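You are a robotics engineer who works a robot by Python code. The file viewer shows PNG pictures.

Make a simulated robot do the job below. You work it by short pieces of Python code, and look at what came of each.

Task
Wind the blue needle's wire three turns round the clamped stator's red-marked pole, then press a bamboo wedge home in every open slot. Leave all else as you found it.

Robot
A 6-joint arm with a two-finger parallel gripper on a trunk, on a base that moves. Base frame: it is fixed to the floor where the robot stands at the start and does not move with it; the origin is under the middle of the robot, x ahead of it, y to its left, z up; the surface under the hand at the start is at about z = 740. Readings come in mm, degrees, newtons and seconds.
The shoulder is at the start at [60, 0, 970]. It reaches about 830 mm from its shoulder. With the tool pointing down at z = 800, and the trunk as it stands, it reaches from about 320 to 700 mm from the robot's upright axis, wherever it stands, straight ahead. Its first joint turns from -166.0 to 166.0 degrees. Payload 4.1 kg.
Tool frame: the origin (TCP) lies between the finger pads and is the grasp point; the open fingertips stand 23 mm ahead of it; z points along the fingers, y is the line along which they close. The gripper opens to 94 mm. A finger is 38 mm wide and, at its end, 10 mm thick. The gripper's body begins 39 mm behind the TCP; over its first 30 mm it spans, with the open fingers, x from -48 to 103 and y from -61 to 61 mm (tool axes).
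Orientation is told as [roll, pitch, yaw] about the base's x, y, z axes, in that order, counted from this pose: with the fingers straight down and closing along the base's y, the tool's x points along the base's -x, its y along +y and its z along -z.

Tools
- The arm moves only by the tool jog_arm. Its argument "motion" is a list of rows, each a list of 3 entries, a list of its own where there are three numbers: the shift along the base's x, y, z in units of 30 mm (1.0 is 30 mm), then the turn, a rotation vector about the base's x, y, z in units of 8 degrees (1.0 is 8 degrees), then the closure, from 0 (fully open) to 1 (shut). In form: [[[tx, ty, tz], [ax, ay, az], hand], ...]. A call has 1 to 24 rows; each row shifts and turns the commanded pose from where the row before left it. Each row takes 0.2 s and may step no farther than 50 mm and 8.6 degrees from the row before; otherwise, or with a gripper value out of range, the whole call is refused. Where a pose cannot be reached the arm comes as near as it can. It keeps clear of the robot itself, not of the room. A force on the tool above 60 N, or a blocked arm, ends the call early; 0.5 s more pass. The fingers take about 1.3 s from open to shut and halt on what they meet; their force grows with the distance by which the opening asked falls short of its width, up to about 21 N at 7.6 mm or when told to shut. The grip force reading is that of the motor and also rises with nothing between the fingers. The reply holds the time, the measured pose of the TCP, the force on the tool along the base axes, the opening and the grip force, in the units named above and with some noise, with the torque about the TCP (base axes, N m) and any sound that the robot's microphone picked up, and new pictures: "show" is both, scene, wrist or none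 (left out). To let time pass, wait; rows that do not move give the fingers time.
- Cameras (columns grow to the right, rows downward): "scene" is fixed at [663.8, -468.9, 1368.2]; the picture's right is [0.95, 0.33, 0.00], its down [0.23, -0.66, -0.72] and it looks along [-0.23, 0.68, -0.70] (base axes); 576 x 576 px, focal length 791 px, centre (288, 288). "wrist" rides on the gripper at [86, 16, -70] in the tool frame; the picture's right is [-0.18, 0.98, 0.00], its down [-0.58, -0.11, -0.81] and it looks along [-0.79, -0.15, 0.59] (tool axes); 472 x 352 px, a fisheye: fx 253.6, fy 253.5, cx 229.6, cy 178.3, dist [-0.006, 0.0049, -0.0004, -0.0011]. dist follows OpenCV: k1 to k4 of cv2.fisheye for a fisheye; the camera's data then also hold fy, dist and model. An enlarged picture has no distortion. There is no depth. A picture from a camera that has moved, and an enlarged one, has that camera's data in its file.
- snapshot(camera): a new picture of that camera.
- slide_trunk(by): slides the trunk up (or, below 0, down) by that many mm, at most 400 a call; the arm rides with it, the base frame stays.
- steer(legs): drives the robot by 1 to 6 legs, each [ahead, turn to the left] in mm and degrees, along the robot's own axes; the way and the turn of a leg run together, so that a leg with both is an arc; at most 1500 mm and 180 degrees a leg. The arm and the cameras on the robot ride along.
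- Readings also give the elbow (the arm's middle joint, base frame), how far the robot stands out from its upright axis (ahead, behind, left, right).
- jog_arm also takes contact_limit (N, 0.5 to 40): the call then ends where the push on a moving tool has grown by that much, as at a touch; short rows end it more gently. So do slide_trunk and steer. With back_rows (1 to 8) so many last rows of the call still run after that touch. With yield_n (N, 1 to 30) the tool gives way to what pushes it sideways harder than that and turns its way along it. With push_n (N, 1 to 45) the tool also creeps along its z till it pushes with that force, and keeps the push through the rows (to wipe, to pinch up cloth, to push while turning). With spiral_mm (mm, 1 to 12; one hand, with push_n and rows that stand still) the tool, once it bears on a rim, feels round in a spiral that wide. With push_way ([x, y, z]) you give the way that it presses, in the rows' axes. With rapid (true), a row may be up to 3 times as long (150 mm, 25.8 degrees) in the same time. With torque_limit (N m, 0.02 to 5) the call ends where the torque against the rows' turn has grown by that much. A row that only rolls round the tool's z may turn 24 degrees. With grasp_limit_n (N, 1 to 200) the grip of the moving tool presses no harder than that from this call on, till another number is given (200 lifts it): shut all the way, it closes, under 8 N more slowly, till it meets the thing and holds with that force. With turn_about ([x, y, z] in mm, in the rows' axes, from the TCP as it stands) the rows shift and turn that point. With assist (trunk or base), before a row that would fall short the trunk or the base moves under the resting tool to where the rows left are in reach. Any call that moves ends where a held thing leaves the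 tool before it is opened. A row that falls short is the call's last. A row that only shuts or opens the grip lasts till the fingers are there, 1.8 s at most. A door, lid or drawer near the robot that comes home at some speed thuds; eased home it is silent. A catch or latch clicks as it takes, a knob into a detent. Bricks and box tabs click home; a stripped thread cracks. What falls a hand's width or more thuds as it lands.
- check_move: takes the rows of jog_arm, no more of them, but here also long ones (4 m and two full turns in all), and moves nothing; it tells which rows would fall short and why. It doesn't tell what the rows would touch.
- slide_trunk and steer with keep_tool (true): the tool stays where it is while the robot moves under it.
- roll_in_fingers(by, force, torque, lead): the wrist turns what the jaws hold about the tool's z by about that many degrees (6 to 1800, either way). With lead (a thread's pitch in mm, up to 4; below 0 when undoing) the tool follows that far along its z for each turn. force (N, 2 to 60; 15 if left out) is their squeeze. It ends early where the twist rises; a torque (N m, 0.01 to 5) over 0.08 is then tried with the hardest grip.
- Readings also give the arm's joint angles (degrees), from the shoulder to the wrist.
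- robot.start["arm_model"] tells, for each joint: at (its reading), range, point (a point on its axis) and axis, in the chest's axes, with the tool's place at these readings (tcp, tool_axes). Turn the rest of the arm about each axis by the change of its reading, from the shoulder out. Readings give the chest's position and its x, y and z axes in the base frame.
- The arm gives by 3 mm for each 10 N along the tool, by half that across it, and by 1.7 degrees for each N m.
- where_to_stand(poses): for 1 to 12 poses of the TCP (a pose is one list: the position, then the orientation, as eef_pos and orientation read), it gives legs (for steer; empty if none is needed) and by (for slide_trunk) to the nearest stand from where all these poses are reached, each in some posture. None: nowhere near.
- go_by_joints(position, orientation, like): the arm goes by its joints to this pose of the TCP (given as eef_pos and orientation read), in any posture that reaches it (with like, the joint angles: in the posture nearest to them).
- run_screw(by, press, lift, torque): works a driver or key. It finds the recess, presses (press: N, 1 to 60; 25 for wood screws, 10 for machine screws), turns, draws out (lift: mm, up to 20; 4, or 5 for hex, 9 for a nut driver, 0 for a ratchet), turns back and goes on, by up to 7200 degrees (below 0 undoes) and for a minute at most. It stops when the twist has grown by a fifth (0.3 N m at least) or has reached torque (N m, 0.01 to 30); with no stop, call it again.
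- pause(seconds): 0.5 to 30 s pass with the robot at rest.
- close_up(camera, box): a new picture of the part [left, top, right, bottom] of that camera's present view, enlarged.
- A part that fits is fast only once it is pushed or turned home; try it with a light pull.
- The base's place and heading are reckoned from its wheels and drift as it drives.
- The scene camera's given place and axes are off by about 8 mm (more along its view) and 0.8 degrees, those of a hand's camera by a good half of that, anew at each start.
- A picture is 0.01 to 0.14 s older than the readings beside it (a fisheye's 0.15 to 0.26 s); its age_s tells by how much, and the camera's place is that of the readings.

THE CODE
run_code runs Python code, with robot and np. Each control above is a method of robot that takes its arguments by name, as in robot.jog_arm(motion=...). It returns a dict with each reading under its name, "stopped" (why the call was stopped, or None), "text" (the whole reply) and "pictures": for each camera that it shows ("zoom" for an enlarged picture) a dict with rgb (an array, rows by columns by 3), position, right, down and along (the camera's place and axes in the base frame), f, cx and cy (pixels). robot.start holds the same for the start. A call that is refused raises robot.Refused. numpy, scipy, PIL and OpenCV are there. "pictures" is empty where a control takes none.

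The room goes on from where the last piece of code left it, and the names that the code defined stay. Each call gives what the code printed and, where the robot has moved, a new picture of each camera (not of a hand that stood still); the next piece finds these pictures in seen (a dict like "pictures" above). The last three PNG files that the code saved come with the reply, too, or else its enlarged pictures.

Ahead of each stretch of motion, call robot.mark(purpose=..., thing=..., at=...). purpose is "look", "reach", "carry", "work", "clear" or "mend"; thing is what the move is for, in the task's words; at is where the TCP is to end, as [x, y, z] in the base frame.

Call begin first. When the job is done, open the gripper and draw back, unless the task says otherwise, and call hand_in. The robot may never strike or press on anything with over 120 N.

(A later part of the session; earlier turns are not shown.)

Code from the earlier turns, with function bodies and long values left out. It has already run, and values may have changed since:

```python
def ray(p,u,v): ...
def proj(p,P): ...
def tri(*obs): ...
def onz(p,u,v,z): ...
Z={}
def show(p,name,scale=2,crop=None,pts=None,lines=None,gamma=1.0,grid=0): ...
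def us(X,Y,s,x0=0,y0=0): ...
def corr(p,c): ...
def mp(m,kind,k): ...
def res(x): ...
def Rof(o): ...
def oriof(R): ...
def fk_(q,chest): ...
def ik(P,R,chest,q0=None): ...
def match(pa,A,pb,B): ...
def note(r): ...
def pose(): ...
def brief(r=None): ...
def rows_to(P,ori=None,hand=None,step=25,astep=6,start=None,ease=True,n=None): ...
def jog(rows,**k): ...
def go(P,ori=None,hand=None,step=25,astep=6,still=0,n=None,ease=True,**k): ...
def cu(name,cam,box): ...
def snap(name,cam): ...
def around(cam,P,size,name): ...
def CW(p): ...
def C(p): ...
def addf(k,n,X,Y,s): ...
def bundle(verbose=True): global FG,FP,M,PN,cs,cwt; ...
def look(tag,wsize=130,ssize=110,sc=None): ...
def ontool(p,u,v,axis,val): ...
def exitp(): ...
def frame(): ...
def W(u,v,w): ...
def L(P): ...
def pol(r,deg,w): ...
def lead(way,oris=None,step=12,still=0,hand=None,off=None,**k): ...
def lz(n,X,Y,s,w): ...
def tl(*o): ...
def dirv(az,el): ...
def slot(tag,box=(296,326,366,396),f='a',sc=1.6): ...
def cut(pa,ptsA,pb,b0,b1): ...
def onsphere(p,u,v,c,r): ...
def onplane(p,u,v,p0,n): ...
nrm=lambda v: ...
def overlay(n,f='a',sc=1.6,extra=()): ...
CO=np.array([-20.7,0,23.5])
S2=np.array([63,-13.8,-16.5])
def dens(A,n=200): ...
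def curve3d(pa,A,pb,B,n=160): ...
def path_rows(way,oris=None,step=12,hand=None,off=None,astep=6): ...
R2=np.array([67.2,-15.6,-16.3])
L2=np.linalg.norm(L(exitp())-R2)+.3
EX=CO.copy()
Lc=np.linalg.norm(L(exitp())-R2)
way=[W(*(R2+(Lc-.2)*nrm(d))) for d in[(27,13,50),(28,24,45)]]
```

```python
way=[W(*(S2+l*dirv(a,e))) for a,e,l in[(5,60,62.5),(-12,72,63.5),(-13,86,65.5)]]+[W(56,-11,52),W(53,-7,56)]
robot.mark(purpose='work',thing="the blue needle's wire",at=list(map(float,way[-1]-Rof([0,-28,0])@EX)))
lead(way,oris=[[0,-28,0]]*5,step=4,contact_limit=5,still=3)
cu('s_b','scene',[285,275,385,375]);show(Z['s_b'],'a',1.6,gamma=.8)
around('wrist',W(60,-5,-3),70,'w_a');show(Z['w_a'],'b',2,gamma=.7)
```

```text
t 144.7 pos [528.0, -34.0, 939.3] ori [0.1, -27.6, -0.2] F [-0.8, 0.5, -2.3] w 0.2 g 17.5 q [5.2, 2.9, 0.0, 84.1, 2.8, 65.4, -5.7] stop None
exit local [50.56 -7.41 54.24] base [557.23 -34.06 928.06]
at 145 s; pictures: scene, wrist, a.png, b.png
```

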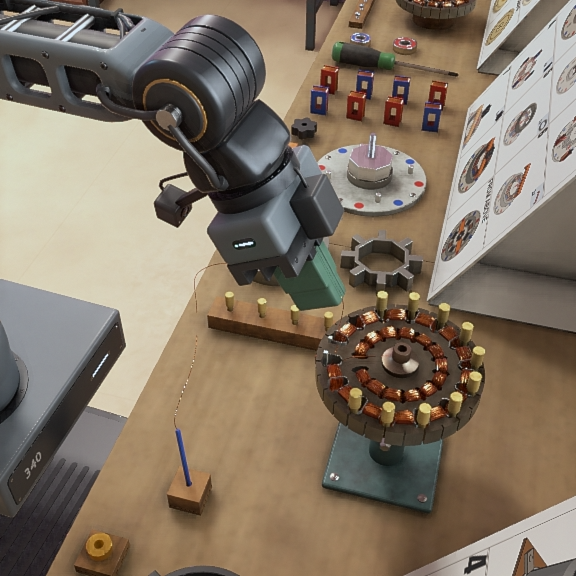

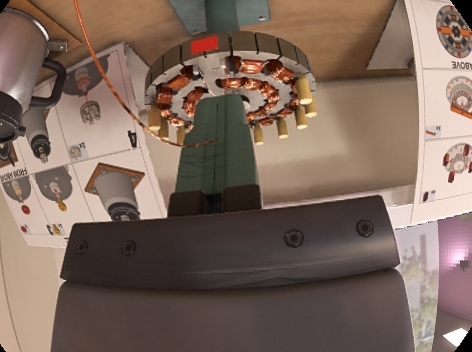

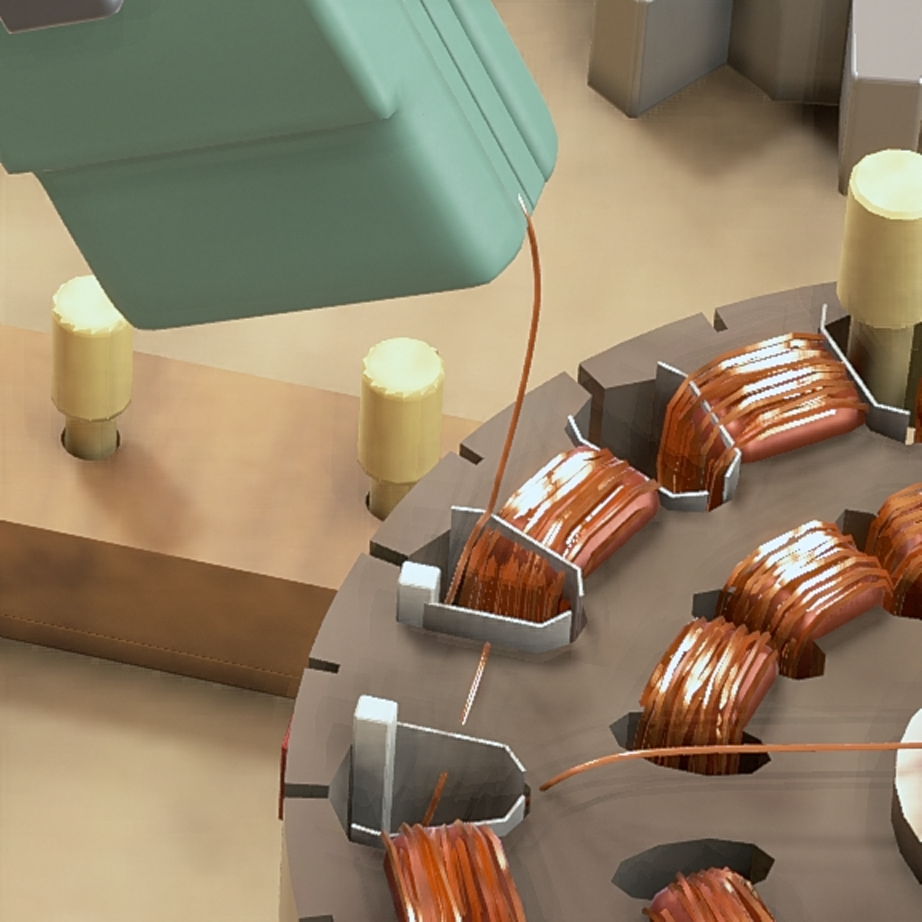

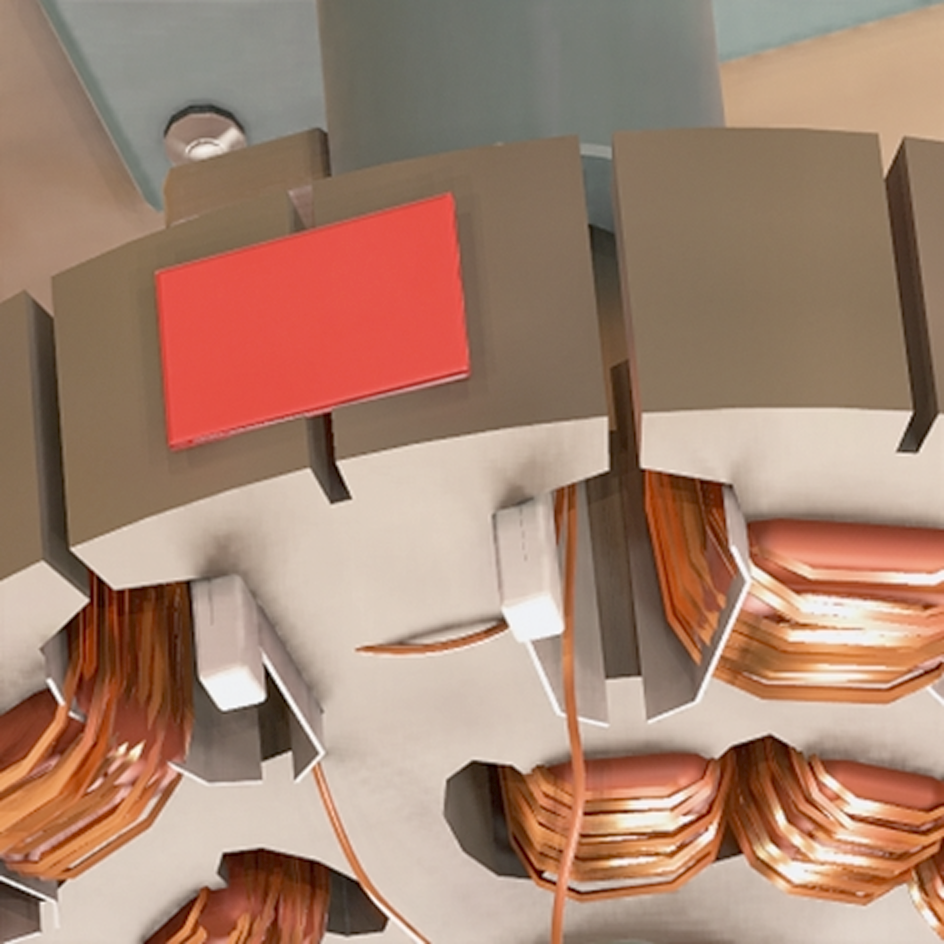

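```python
U=np.array([56,-7,.3]);Lf=np.linalg.norm(L(exitp())-U)+.5
way=[W(*(U+Lf*nrm(d))) for d in[(-5,15,50),(-6,28,44),(-6,38,37)]]
robot.mark(purpose='work',thing="the blue needle's wire",at=list(map(float,way[-1]-Rof([0,-28,0])@EX)))
lead(way,oris=[[0,-28,0]]*3,step=5,contact_limit=5)
robot.mark(purpose='reach',thing="the blue needle's wire",at=[480,-50,962])
jog([[[0,0,0],[0,0,0],0.7]])
P,R=pose()
lead([P+[-14,3,34],[480,-50,964]],oris=[[0,-28,0]]*2,off=[0,0,0],step=14,hand=0.55,still=1)
cu('s_b','scene',[245,270,375,400]);show(Z['s_b'],'a',1.6,gamma=.8)
cu('w_a','wrist',[150,0,310,160]);show(Z['w_a'],'b',2,gamma=.8)
cu('s_a','scene',[150,250,400,500]);show(Z['s_a'],'c',1.7,gamma=.8)
```

```text
t 147.1 pos [530.3, -74.4, 923.4] ori [0.4, -28.2, -0.4] F [-0.3, -0.2, 0.7] w 0.2 g 17.3 q [10.9, 3.8, 0.0, 85.8, 6.1, 62.7, -12.2] stop None
exit local [50.78 33.05 38.65] base [559.65 -74.44 912.47]
t 150.0 pos [477.6, -48.4, 964.0] ori [-0.3, -28.0, 0.0] F [-0.2, 0.0, 0.2] w 41.8 g 0.1 q [8.3, -5.0, 0.0, 88.5, 3.9, 68.7, -8.7] stop None
exit local [101.72   3.74  79.14] base [506.91 -48.52 952.97]
at 150 s; pictures: scene, wrist, a.png, b.png, c.png
```

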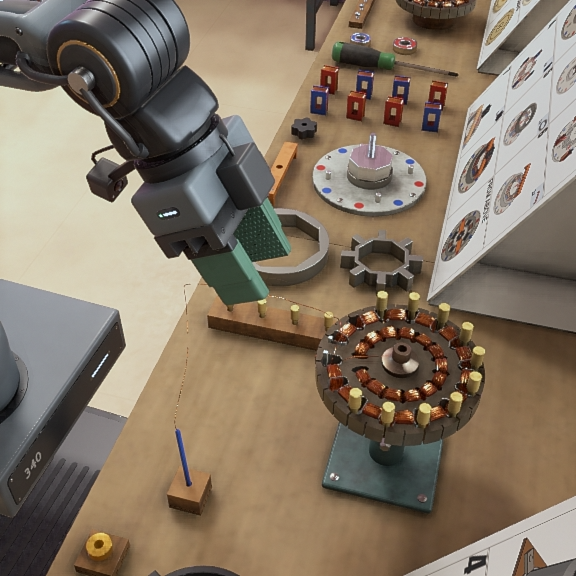

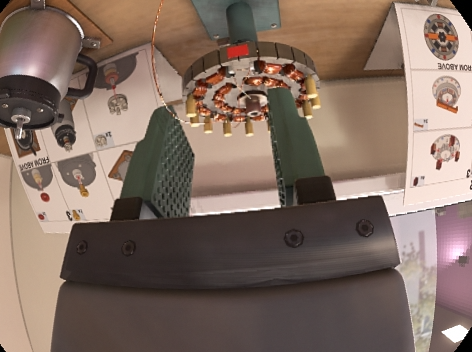

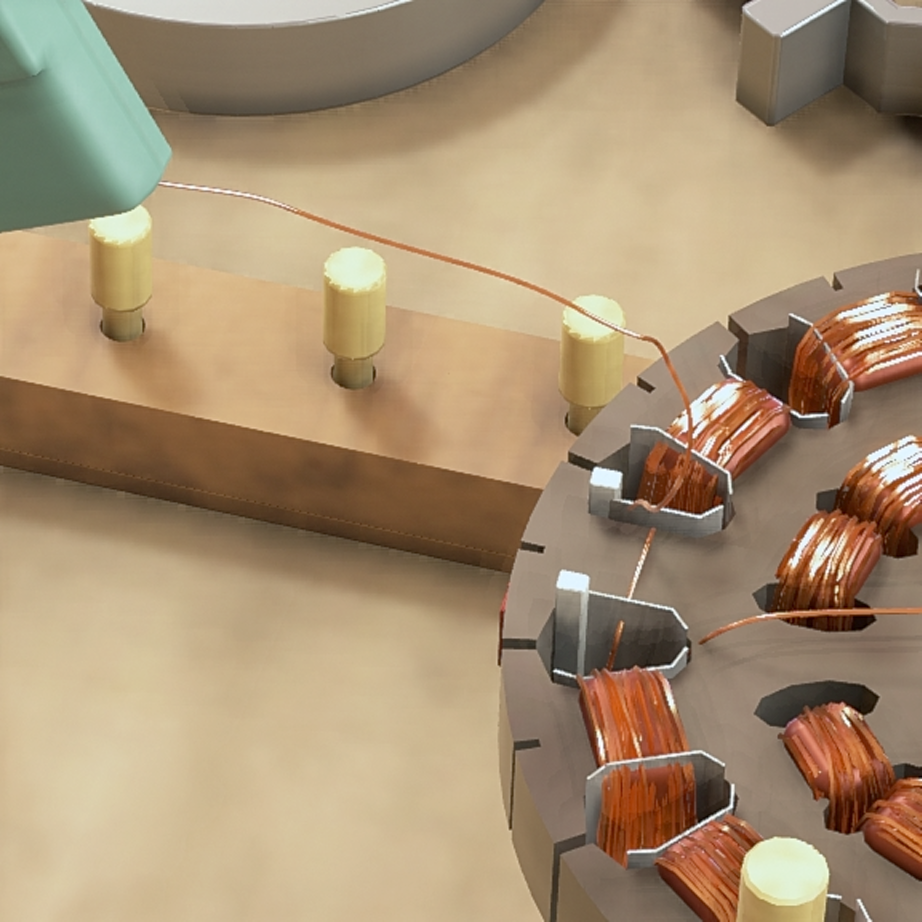

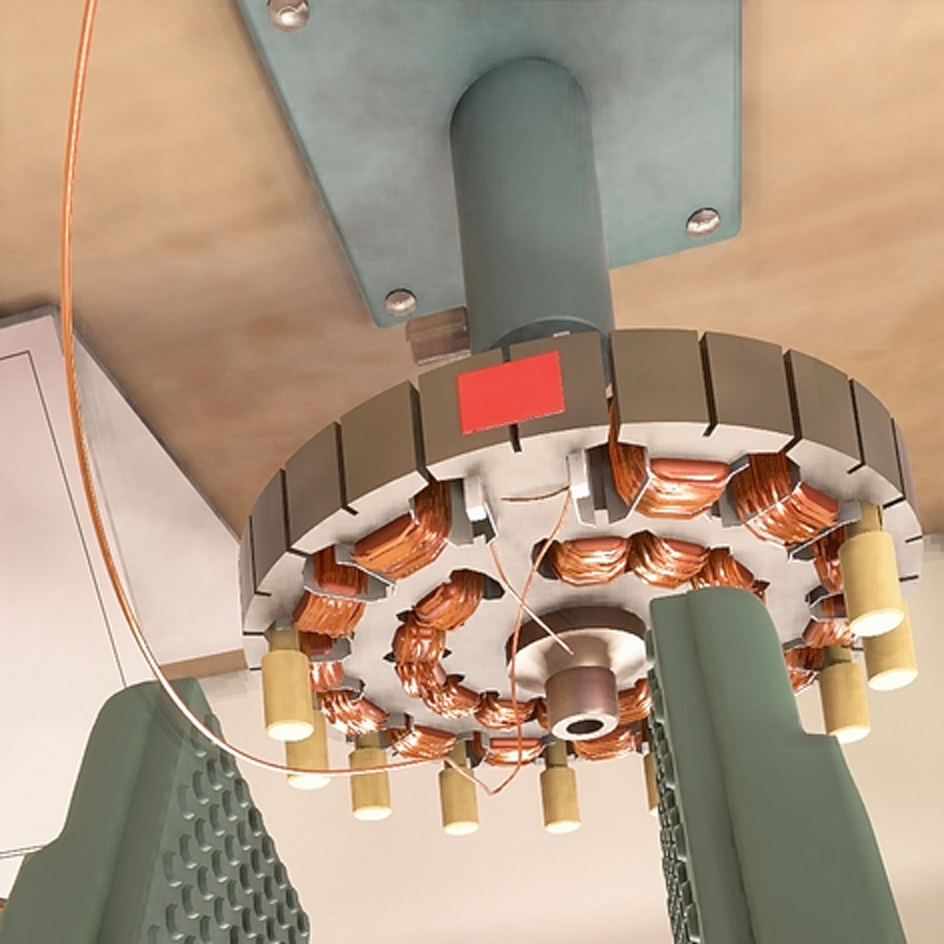

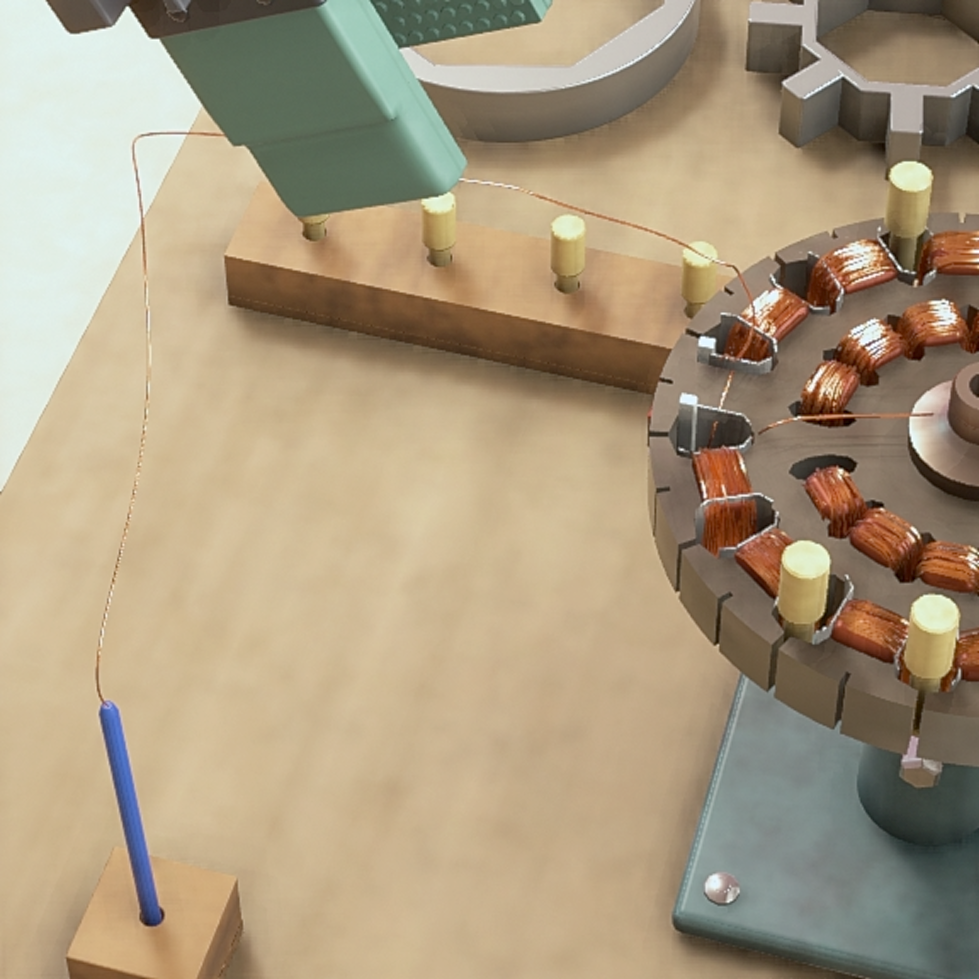

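```python
A=[us(X_,Y_,1.6) for X_,Y_ in[(636,503),(655,508),(675,492),(688,460),(690,420),(680,385),(665,355),(652,339),(630,333),(590,314),(540,289),(480,269),(400,246),(330,223),(280,204),(230,192),(160,183)]]
B=[us(X_,Y_,2) for X_,Y_ in[(571,495),(558,528),(538,563),(522,612),(513,670),(516,725),(520,760),(510,780),(494,793),(470,776),(447,759),(410,766),(350,773),(290,771),(235,753),(185,712),(140,640),(105,540),(80,430),(67,310),(70,170),(90,0)]]
X,s,e=curve3d(C('s_b'),A,C('w_a'),B)
for t in np.arange(0,s[-1],8):
    i=np.searchsorted(s,t);print(int(t),X[i],L(X[i]),round(e[i],2))
```

```text
0 [553.62 -41.34 884.69] [54.64 -0.38 10.87] 0.03
8 [557.78 -45.16 891.99] [50.74  3.7  18.16] 0.31
16 [559.45 -47.07 898.14] [49.2   5.72 24.32] 0.19
24 [559.91 -47.71 906.7 ] [48.78  6.39 32.88] 0.1
32 [557.79 -47.39 914.22] [50.87  5.93 40.39] 0.43
40 [553.23 -48.11 919.98] [55.47  6.35 46.16] 0.24
48 [548.05 -50.82 924.53] [60.82  8.72 50.7 ] 0.02
56 [540.37 -51.13 927.1 ] [68.5   8.53 53.28] 0.06
64 [532.33 -51.91 928.3 ] [76.57  8.78 54.48] 0.46
72 [524.91 -52.4  929.57] [84.01  8.79 55.74] 0.47
80 [516.85 -52.83 930.86] [92.08  8.69 57.03] 0.08
88 [509.69 -54.4  933.2 ] [99.33  9.79 59.37] 0.35
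96 [503.05 -58.06 936.11] [106.2   13.01  62.29] 0.11
104 [500.57 -65.22 938.47] [109.13  19.99  64.65] 7.26
112 [497.41 -71.23 936.8 ] [112.68  25.78  62.97] 20.66
at 150 s; pictures: none, as the robot has not moved
```

```python
A2=[us(X_,Y_,1.7) for X_,Y_ in[(520,190),(490,183),(462,180),(222,132),(180,132),(145,134),(134,145),(140,220),(148,330)]]
for o_ in match(C('s_a'),A2,C('w_a'),B[10:]):print(o_)
EX=np.array([-20.7,0,13.])
G=np.array([np.interp(96,s,X[:,i]) for i in range(3)]);o=[0,-28,12];Rg=Rof(o);print(G,G-Rg@EX)
robot.mark(purpose='reach',thing="the blue needle's wire",at=list(map(float,G-Rg@EX)))
P,R=pose()
lead([exitp()+[-2,-11,-2],G],[[0,-28,7],o],step=8,hand=0.55,still=1)
around('scene',G,120,'s_b');show(Z['s_b'],'a',1.6,gamma=.8,pts=proj(C('s_b'),exitp()))
cu('w_a','wrist',[130,50,310,230]);show(Z['w_a'],'b',2,gamma=.8,pts=proj(C('w_a'),exitp()))
```

```text
[array([511.46, -53.83, 932.49])]
[array([505.94, -56.2 , 934.84])]
[array([501.06, -59.13, 936.75])]
[array([453.39, -67.95, 942.56])]
[array([443.04, -66.23, 937.58])]
[array([433.19, -62.94, 930.78])]
[array([428.39, -59.46, 922.86])]
[]
[]
[503.27 -57.92 936.02] [479.42 -62.99 937.78]
t 151.5 pos [481.7, -63.9, 937.5] ori [0.2, -27.8, 12.0] F [-0.1, 0.3, 0.4] w 41.8 g 0.0 q [13.5, -3.8, 0.0, 91.8, 12.9, 67.2, -28.0] stop None
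exit local [103.76  13.9   61.83] base [505.53 -58.79 935.65]
at 152 s; pictures: scene, wrist, a.png, b.png
```

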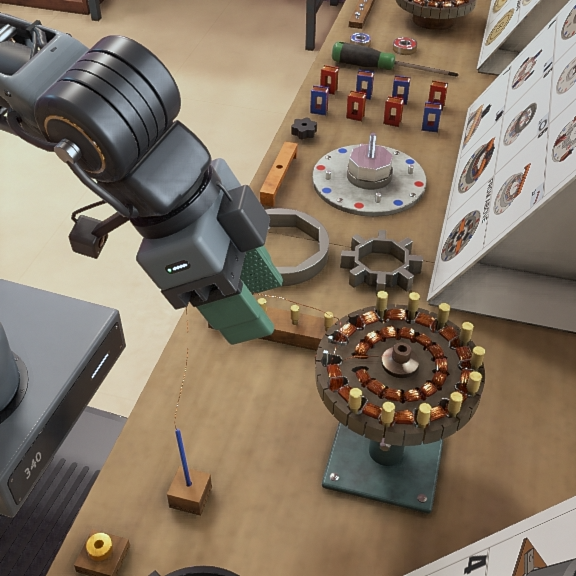

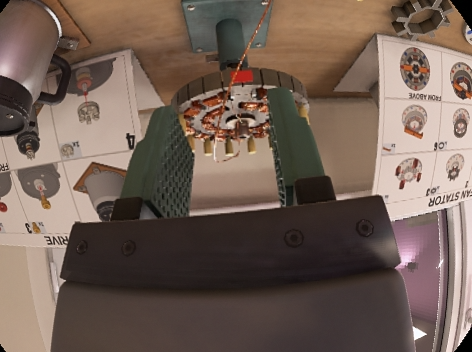

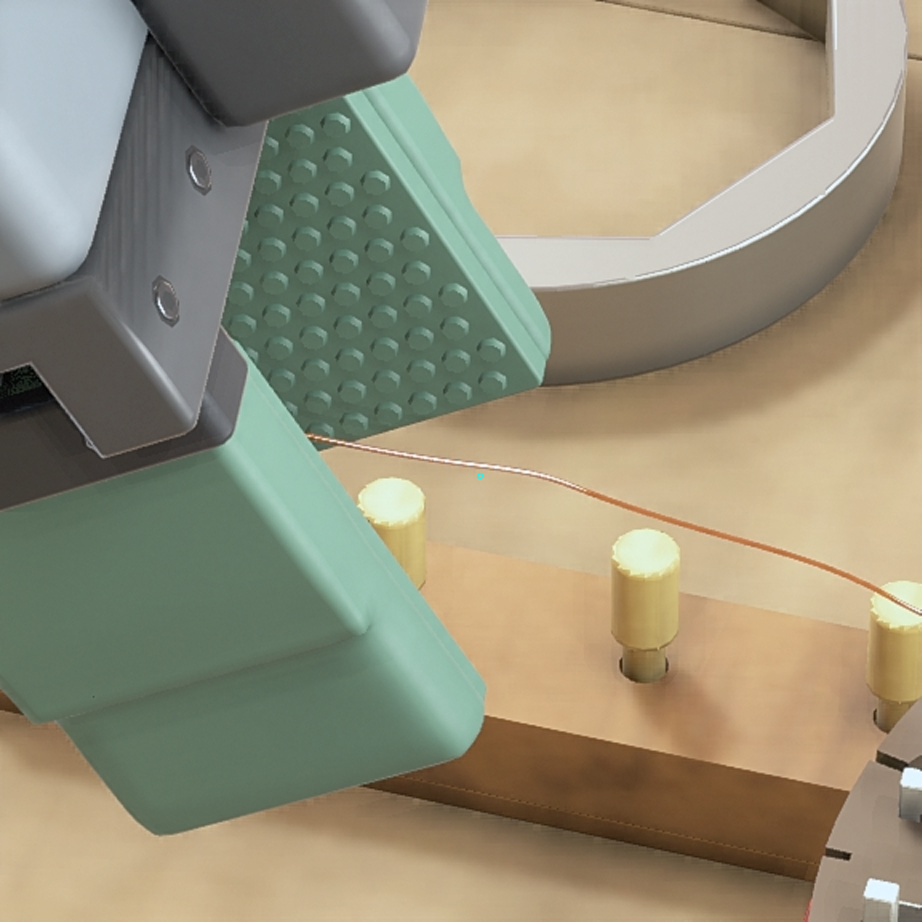

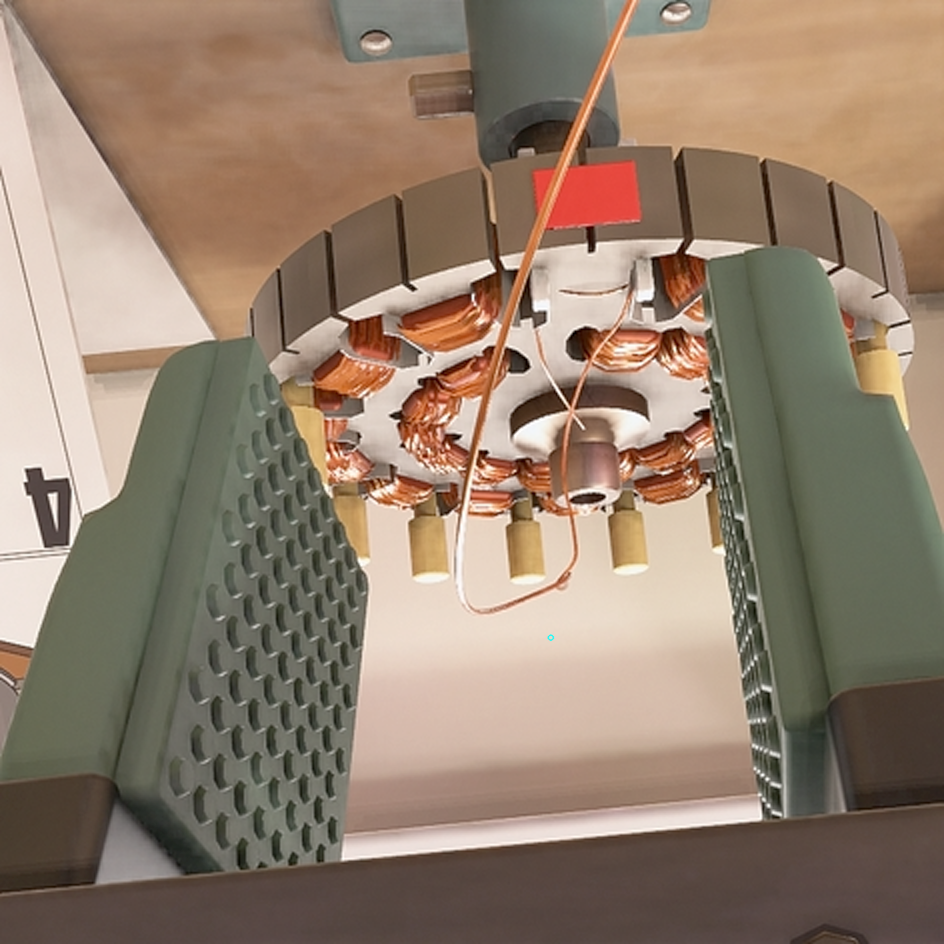

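```python
jog([[[-1/30,0,-2/30],[0,0,0],0.8],[[0,0,0],[0,0,0],1.0],[[0,0,0],[0,0,0],1.0]]);brief()
EX=np.array([-20.7,0,15.]);U=np.array([55,-6,.3])
way=[W(85,35,72),W(*(U+100*nrm((4,62,72))))]
robot.mark(purpose='work',thing="the blue needle's wire",at=list(map(float,W(*(U+112*nrm((-2,68,68))))-Rof([0,-28,0])@EX)))
lead(way,[[0,-28,6],[0,-28,0]],step=10)
lead([W(*(U+120*nrm((-2,68,68))))],[[0,-28,0]],step=2.5,contact_limit=5,still=3)
print(np.linalg.norm(L(exitp())-U))
cu('s_b','scene',[280,300,380,400]);show(Z['s_b'],'a',1.6,gamma=.8,pts=proj(C('s_b'),exitp()))
cu('w_a','wrist',[210,0,380,170]);show(Z['w_a'],'b',2,gamma=.8)
```

```text
t 152.8 pos [480.9, -63.8, 936.1] ori [0.2, -27.9, 12.0] F [-0.6, -0.1, -0.1] w 0.0 g 17.7 q [13.6, -4.1, 0.0, 92.4, 13.0, 66.9, -28.1] stop None
t 154.9 pos [526.1, -101.1, 953.2] ori [-0.2, -28.0, 0.1] F [0.0, 0.9, -0.2] w 0.0 g 17.9 q [14.7, 5.4, 0.0, 78.9, 7.2, 68.6, -15.6] stop None
exit local [60.73 59.12 75.85] base [ 551.42 -101.11  949.67]
t 157.9 pos [539.0, -117.3, 959.8] ori [0.5, -27.5, 0.2] F [-1.0, 3.0, -3.3] w 0.0 g 18.3 q [16.9, 9.1, 0.0, 73.1, 8.6, 71.8, -18.0] stop stopped in row 13: the force on the tool changed by as much as was asked; the commanded pose now lies on the row's line, as far along as the tool got
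exit local [48.94 75.9  82.23] base [ 564.29 -117.08  956.05]
116.00213714478065
at 158 s; pictures: scene, wrist, a.png, b.png
```

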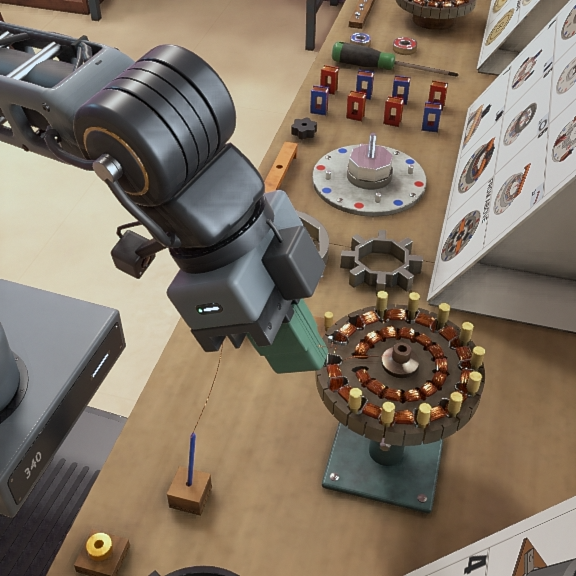

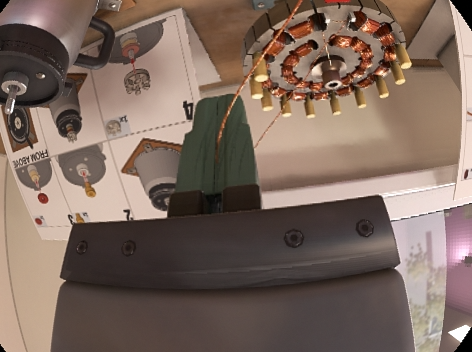

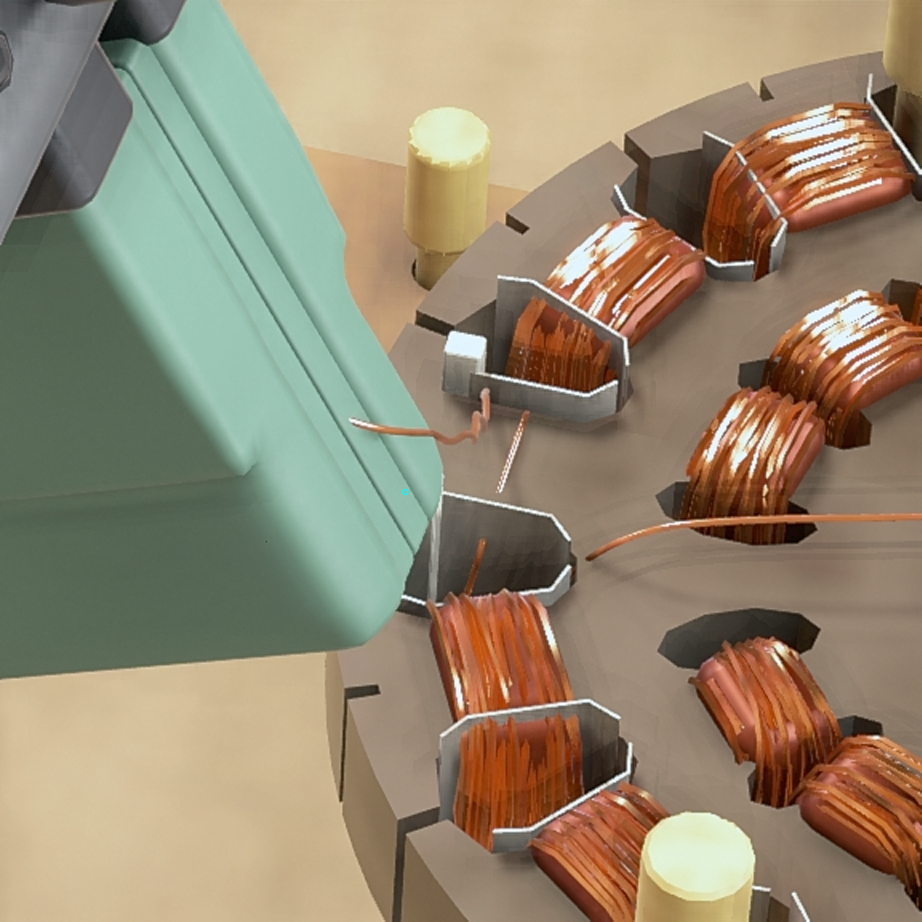

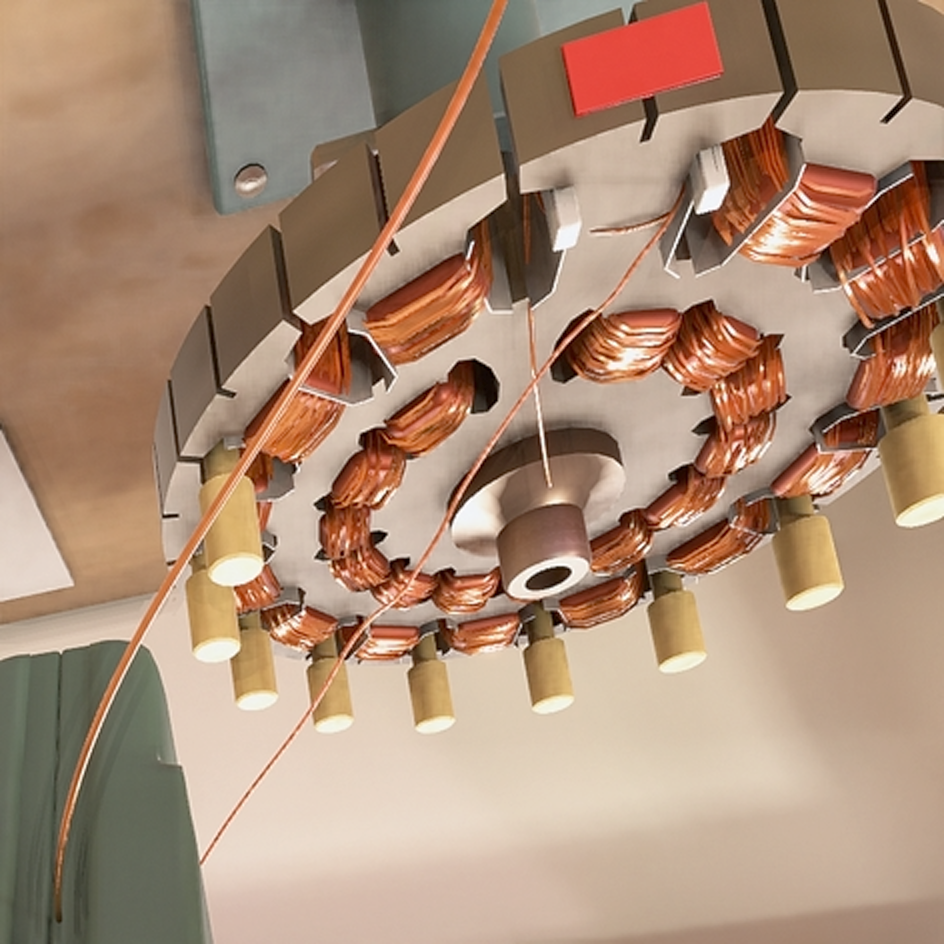

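```python
print(ontool('s_b',*us(351,421,1.6),0,-19),ontool('s_b',*us(351,421,1.6),1,0))
EX=np.array([-20.7,0,7.5]);U=np.array([56.5,-6,.3]);Lf=np.linalg.norm(L(exitp())-U);print(Lf)
way=[W(*(U+(Lf+dl)*dirv(93,e))) for e,dl in[(38,0),(27,0),(15,0),(3,0)]]
oris=[[0,-30,0],[0,-32,0],[0,-35,0],[0,-35,0]]
robot.mark(purpose='work',thing="the blue needle's wire",at=list(map(float,way[-1]-Rof(oris[-1])@EX)))
lead(way,oris,step=7,contact_limit=6,still=3)
print(np.linalg.norm(L(exitp())-U))
cu('s_b','scene',[290,330,400,440]);show(Z['s_b'],'a',1.6,gamma=.8,pts=proj(C('s_b'),exitp()))
around('wrist',W(55,10,0),90,'w_a');show(Z['w_a'],'b',2,gamma=.8)
```

```text
[-19.     0.94   8.14] [-19.74   0.     7.27]
120.60910751229935
t 162.6 pos [540.7, -157.6, 876.6] ori [0.2, -35.1, -0.1] F [-1.5, 3.0, -0.8] w 0.0 g 17.9 q [22.5, 6.8, 0.0, 92.2, 17.0, 49.3, -30.0] stop None
exit local [ 53.91 116.19   8.54] base [ 561.95 -157.61  882.37]
122.49436344312856
at 163 s; pictures: scene, wrist, a.png, b.png
```

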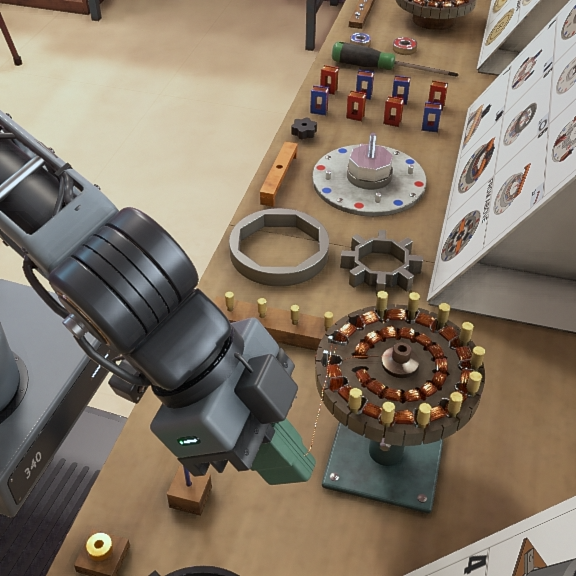

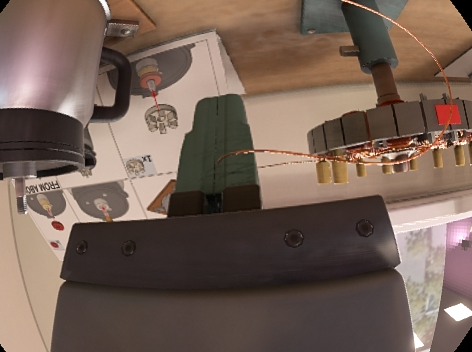

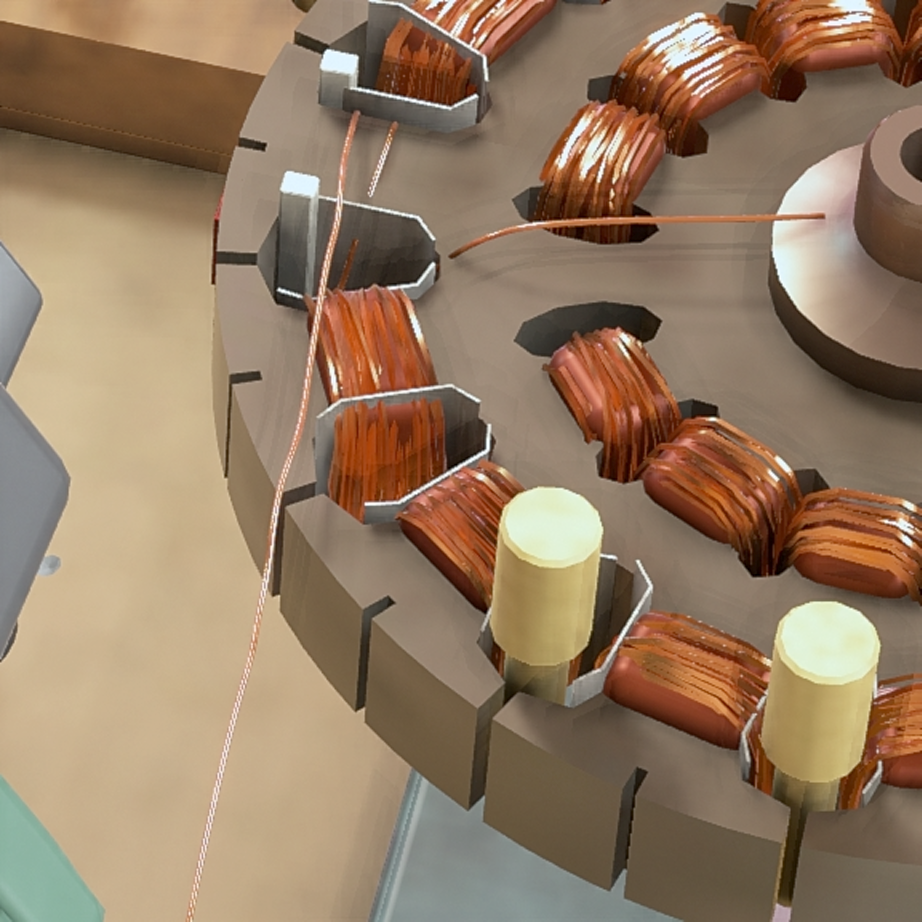

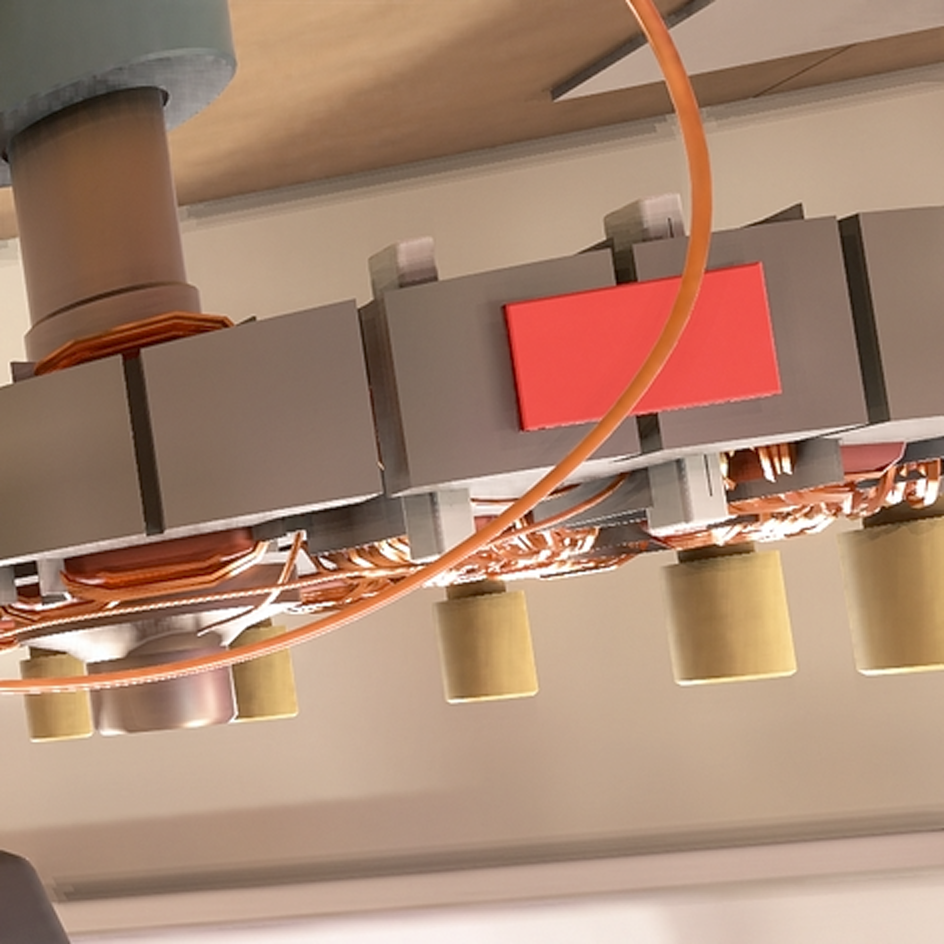

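```python
Lt=np.linalg.norm(L(exitp())-U);UA=np.array([58.8,9.9,1.]);Lf=Lt-np.linalg.norm(UA-U)
way=[W(*(U+Lt*dirv(87,-1))),W(*(U+Lt*dirv(80,-4))),W(*(UA+Lf*dirv(70,-4)))]
robot.mark(purpose='work',thing="the blue needle's wire",at=list(map(float,way[-1]-Rof([0,-28,0])@EX)))
lead(way,[[0,-33,0],[0,-30,0],[0,-28,0]],step=6,contact_limit=6,still=3)
print(Lf,np.linalg.norm(L(exitp())-UA))
slot('d8');around('wrist',W(58,10,0),70,'w_a');show(Z['w_a'],'b',2,gamma=.8)
```

```text
t 165.4 pos [499.7, -153.8, 862.6] ori [-0.1, -28.1, 0.0] F [0.9, 1.8, 0.1] w 0.0 g 17.7 q [23.2, 2.6, 0.0, 97.5, 13.1, 54.4, -28.3] stop None
exit local [ 94.04 109.76  -8.09] base [ 521.49 -153.81  865.73]
106.41362962902667 106.28407007090854
at 165 s; pictures: scene, wrist, a.png, b.png
```

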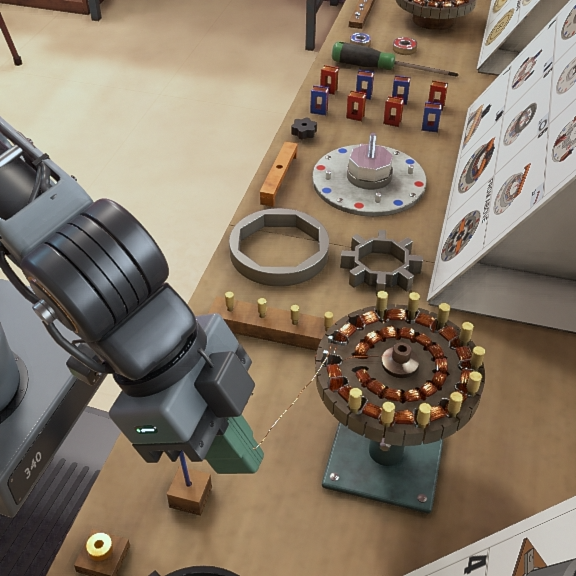

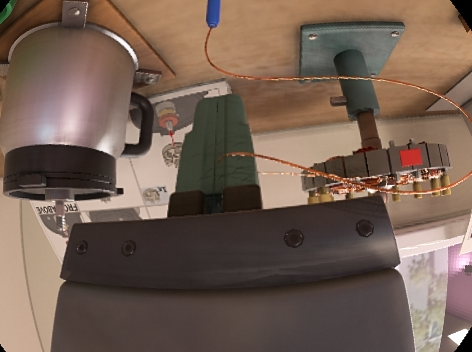

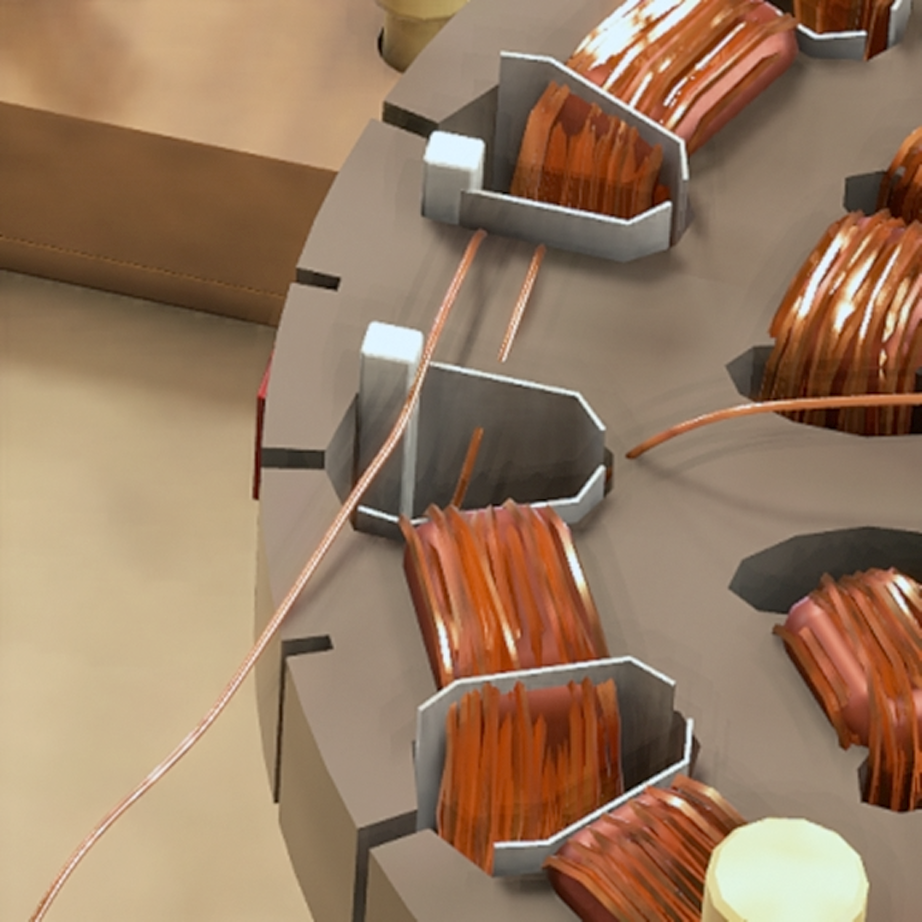

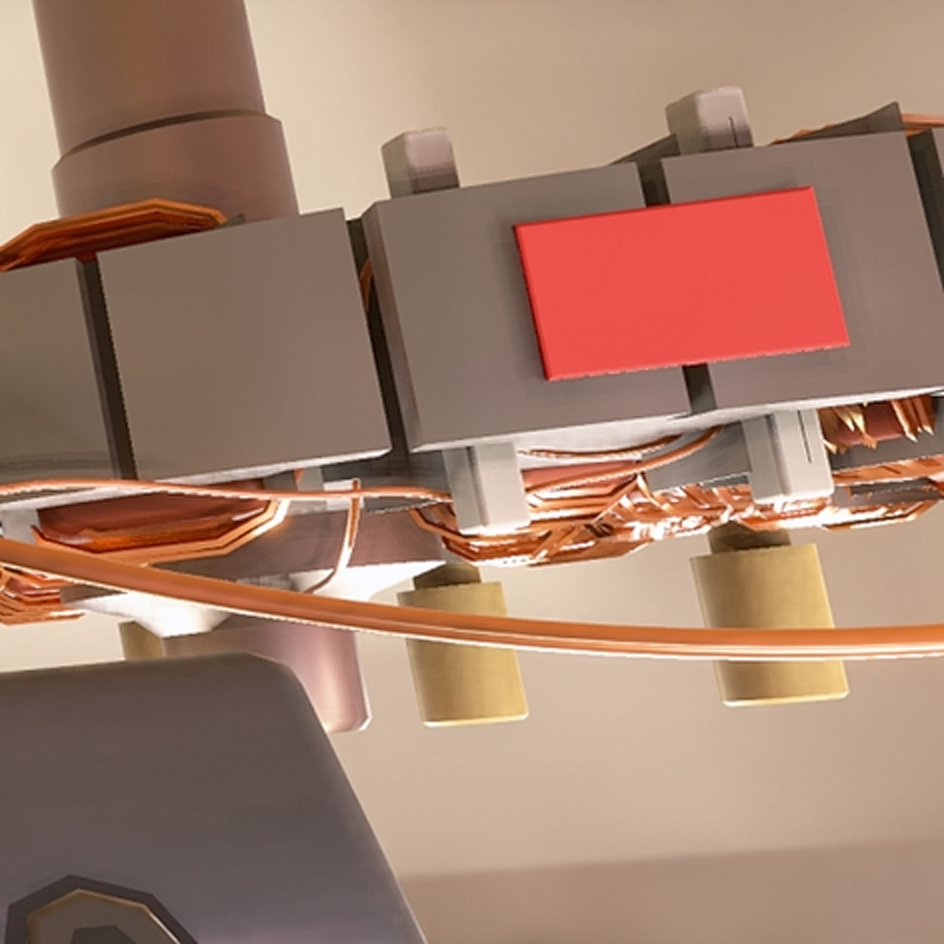

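```python
snap('w3','wrist');print('needle top',onz(C('w3'),213,27,829.5))
Lf=107.3;RA=np.array([67.2,15.6,.3]);L2=Lf-np.linalg.norm(RA-UA)
way=[W(*(UA+Lf*dirv(58,-1))),W(*(UA+Lf*dirv(46,0))),W(*(UA+Lf*dirv(37,-3))),W(*(RA+L2*dirv(27,-12))),W(*(RA+L2*dirv(18,-22))),W(*(RA+(L2+.5)*dirv(12,-31)))]
oris=[[0,-25,0]]*4+[[0,-30,0],[0,-35,0]]
for w_,o_ in zip(way,oris):print((w_+Rof(o_)@(np.array([19,0,23])-EX)).round(0))
robot.mark(purpose='work',thing="the blue needle's wire",at=list(map(float,way[-1]-Rof(oris[-1])@EX)))
lead(way,oris,step=7,contact_limit=6,still=3)
slot('d9');cu('s_a','scene',[150,300,370,520]);show(Z['s_a'],'b',1.6,gamma=.8)
```

```text
needle top [ 453.26 -146.63  829.5 ]
[ 470. -146.  842.]
[ 451. -134.  844.]
[ 440. -122.  838.]
[ 431. -107.  823.]
[432. -91. 804.]
[438. -81. 788.]
t 171.6 pos [442.5, -80.1, 820.3] ori [-0.5, -34.9, -0.1] F [4.7, 1.5, 2.6] w 0.0 g 17.9 q [15.8, -13.7, 0.0, 123.3, 14.0, 37.2, -24.2] stop None
exit local [146.84  32.54 -47.83] base [463.77 -80.2  825.99]
at 172 s; pictures: scene, wrist, a.png, b.png
```

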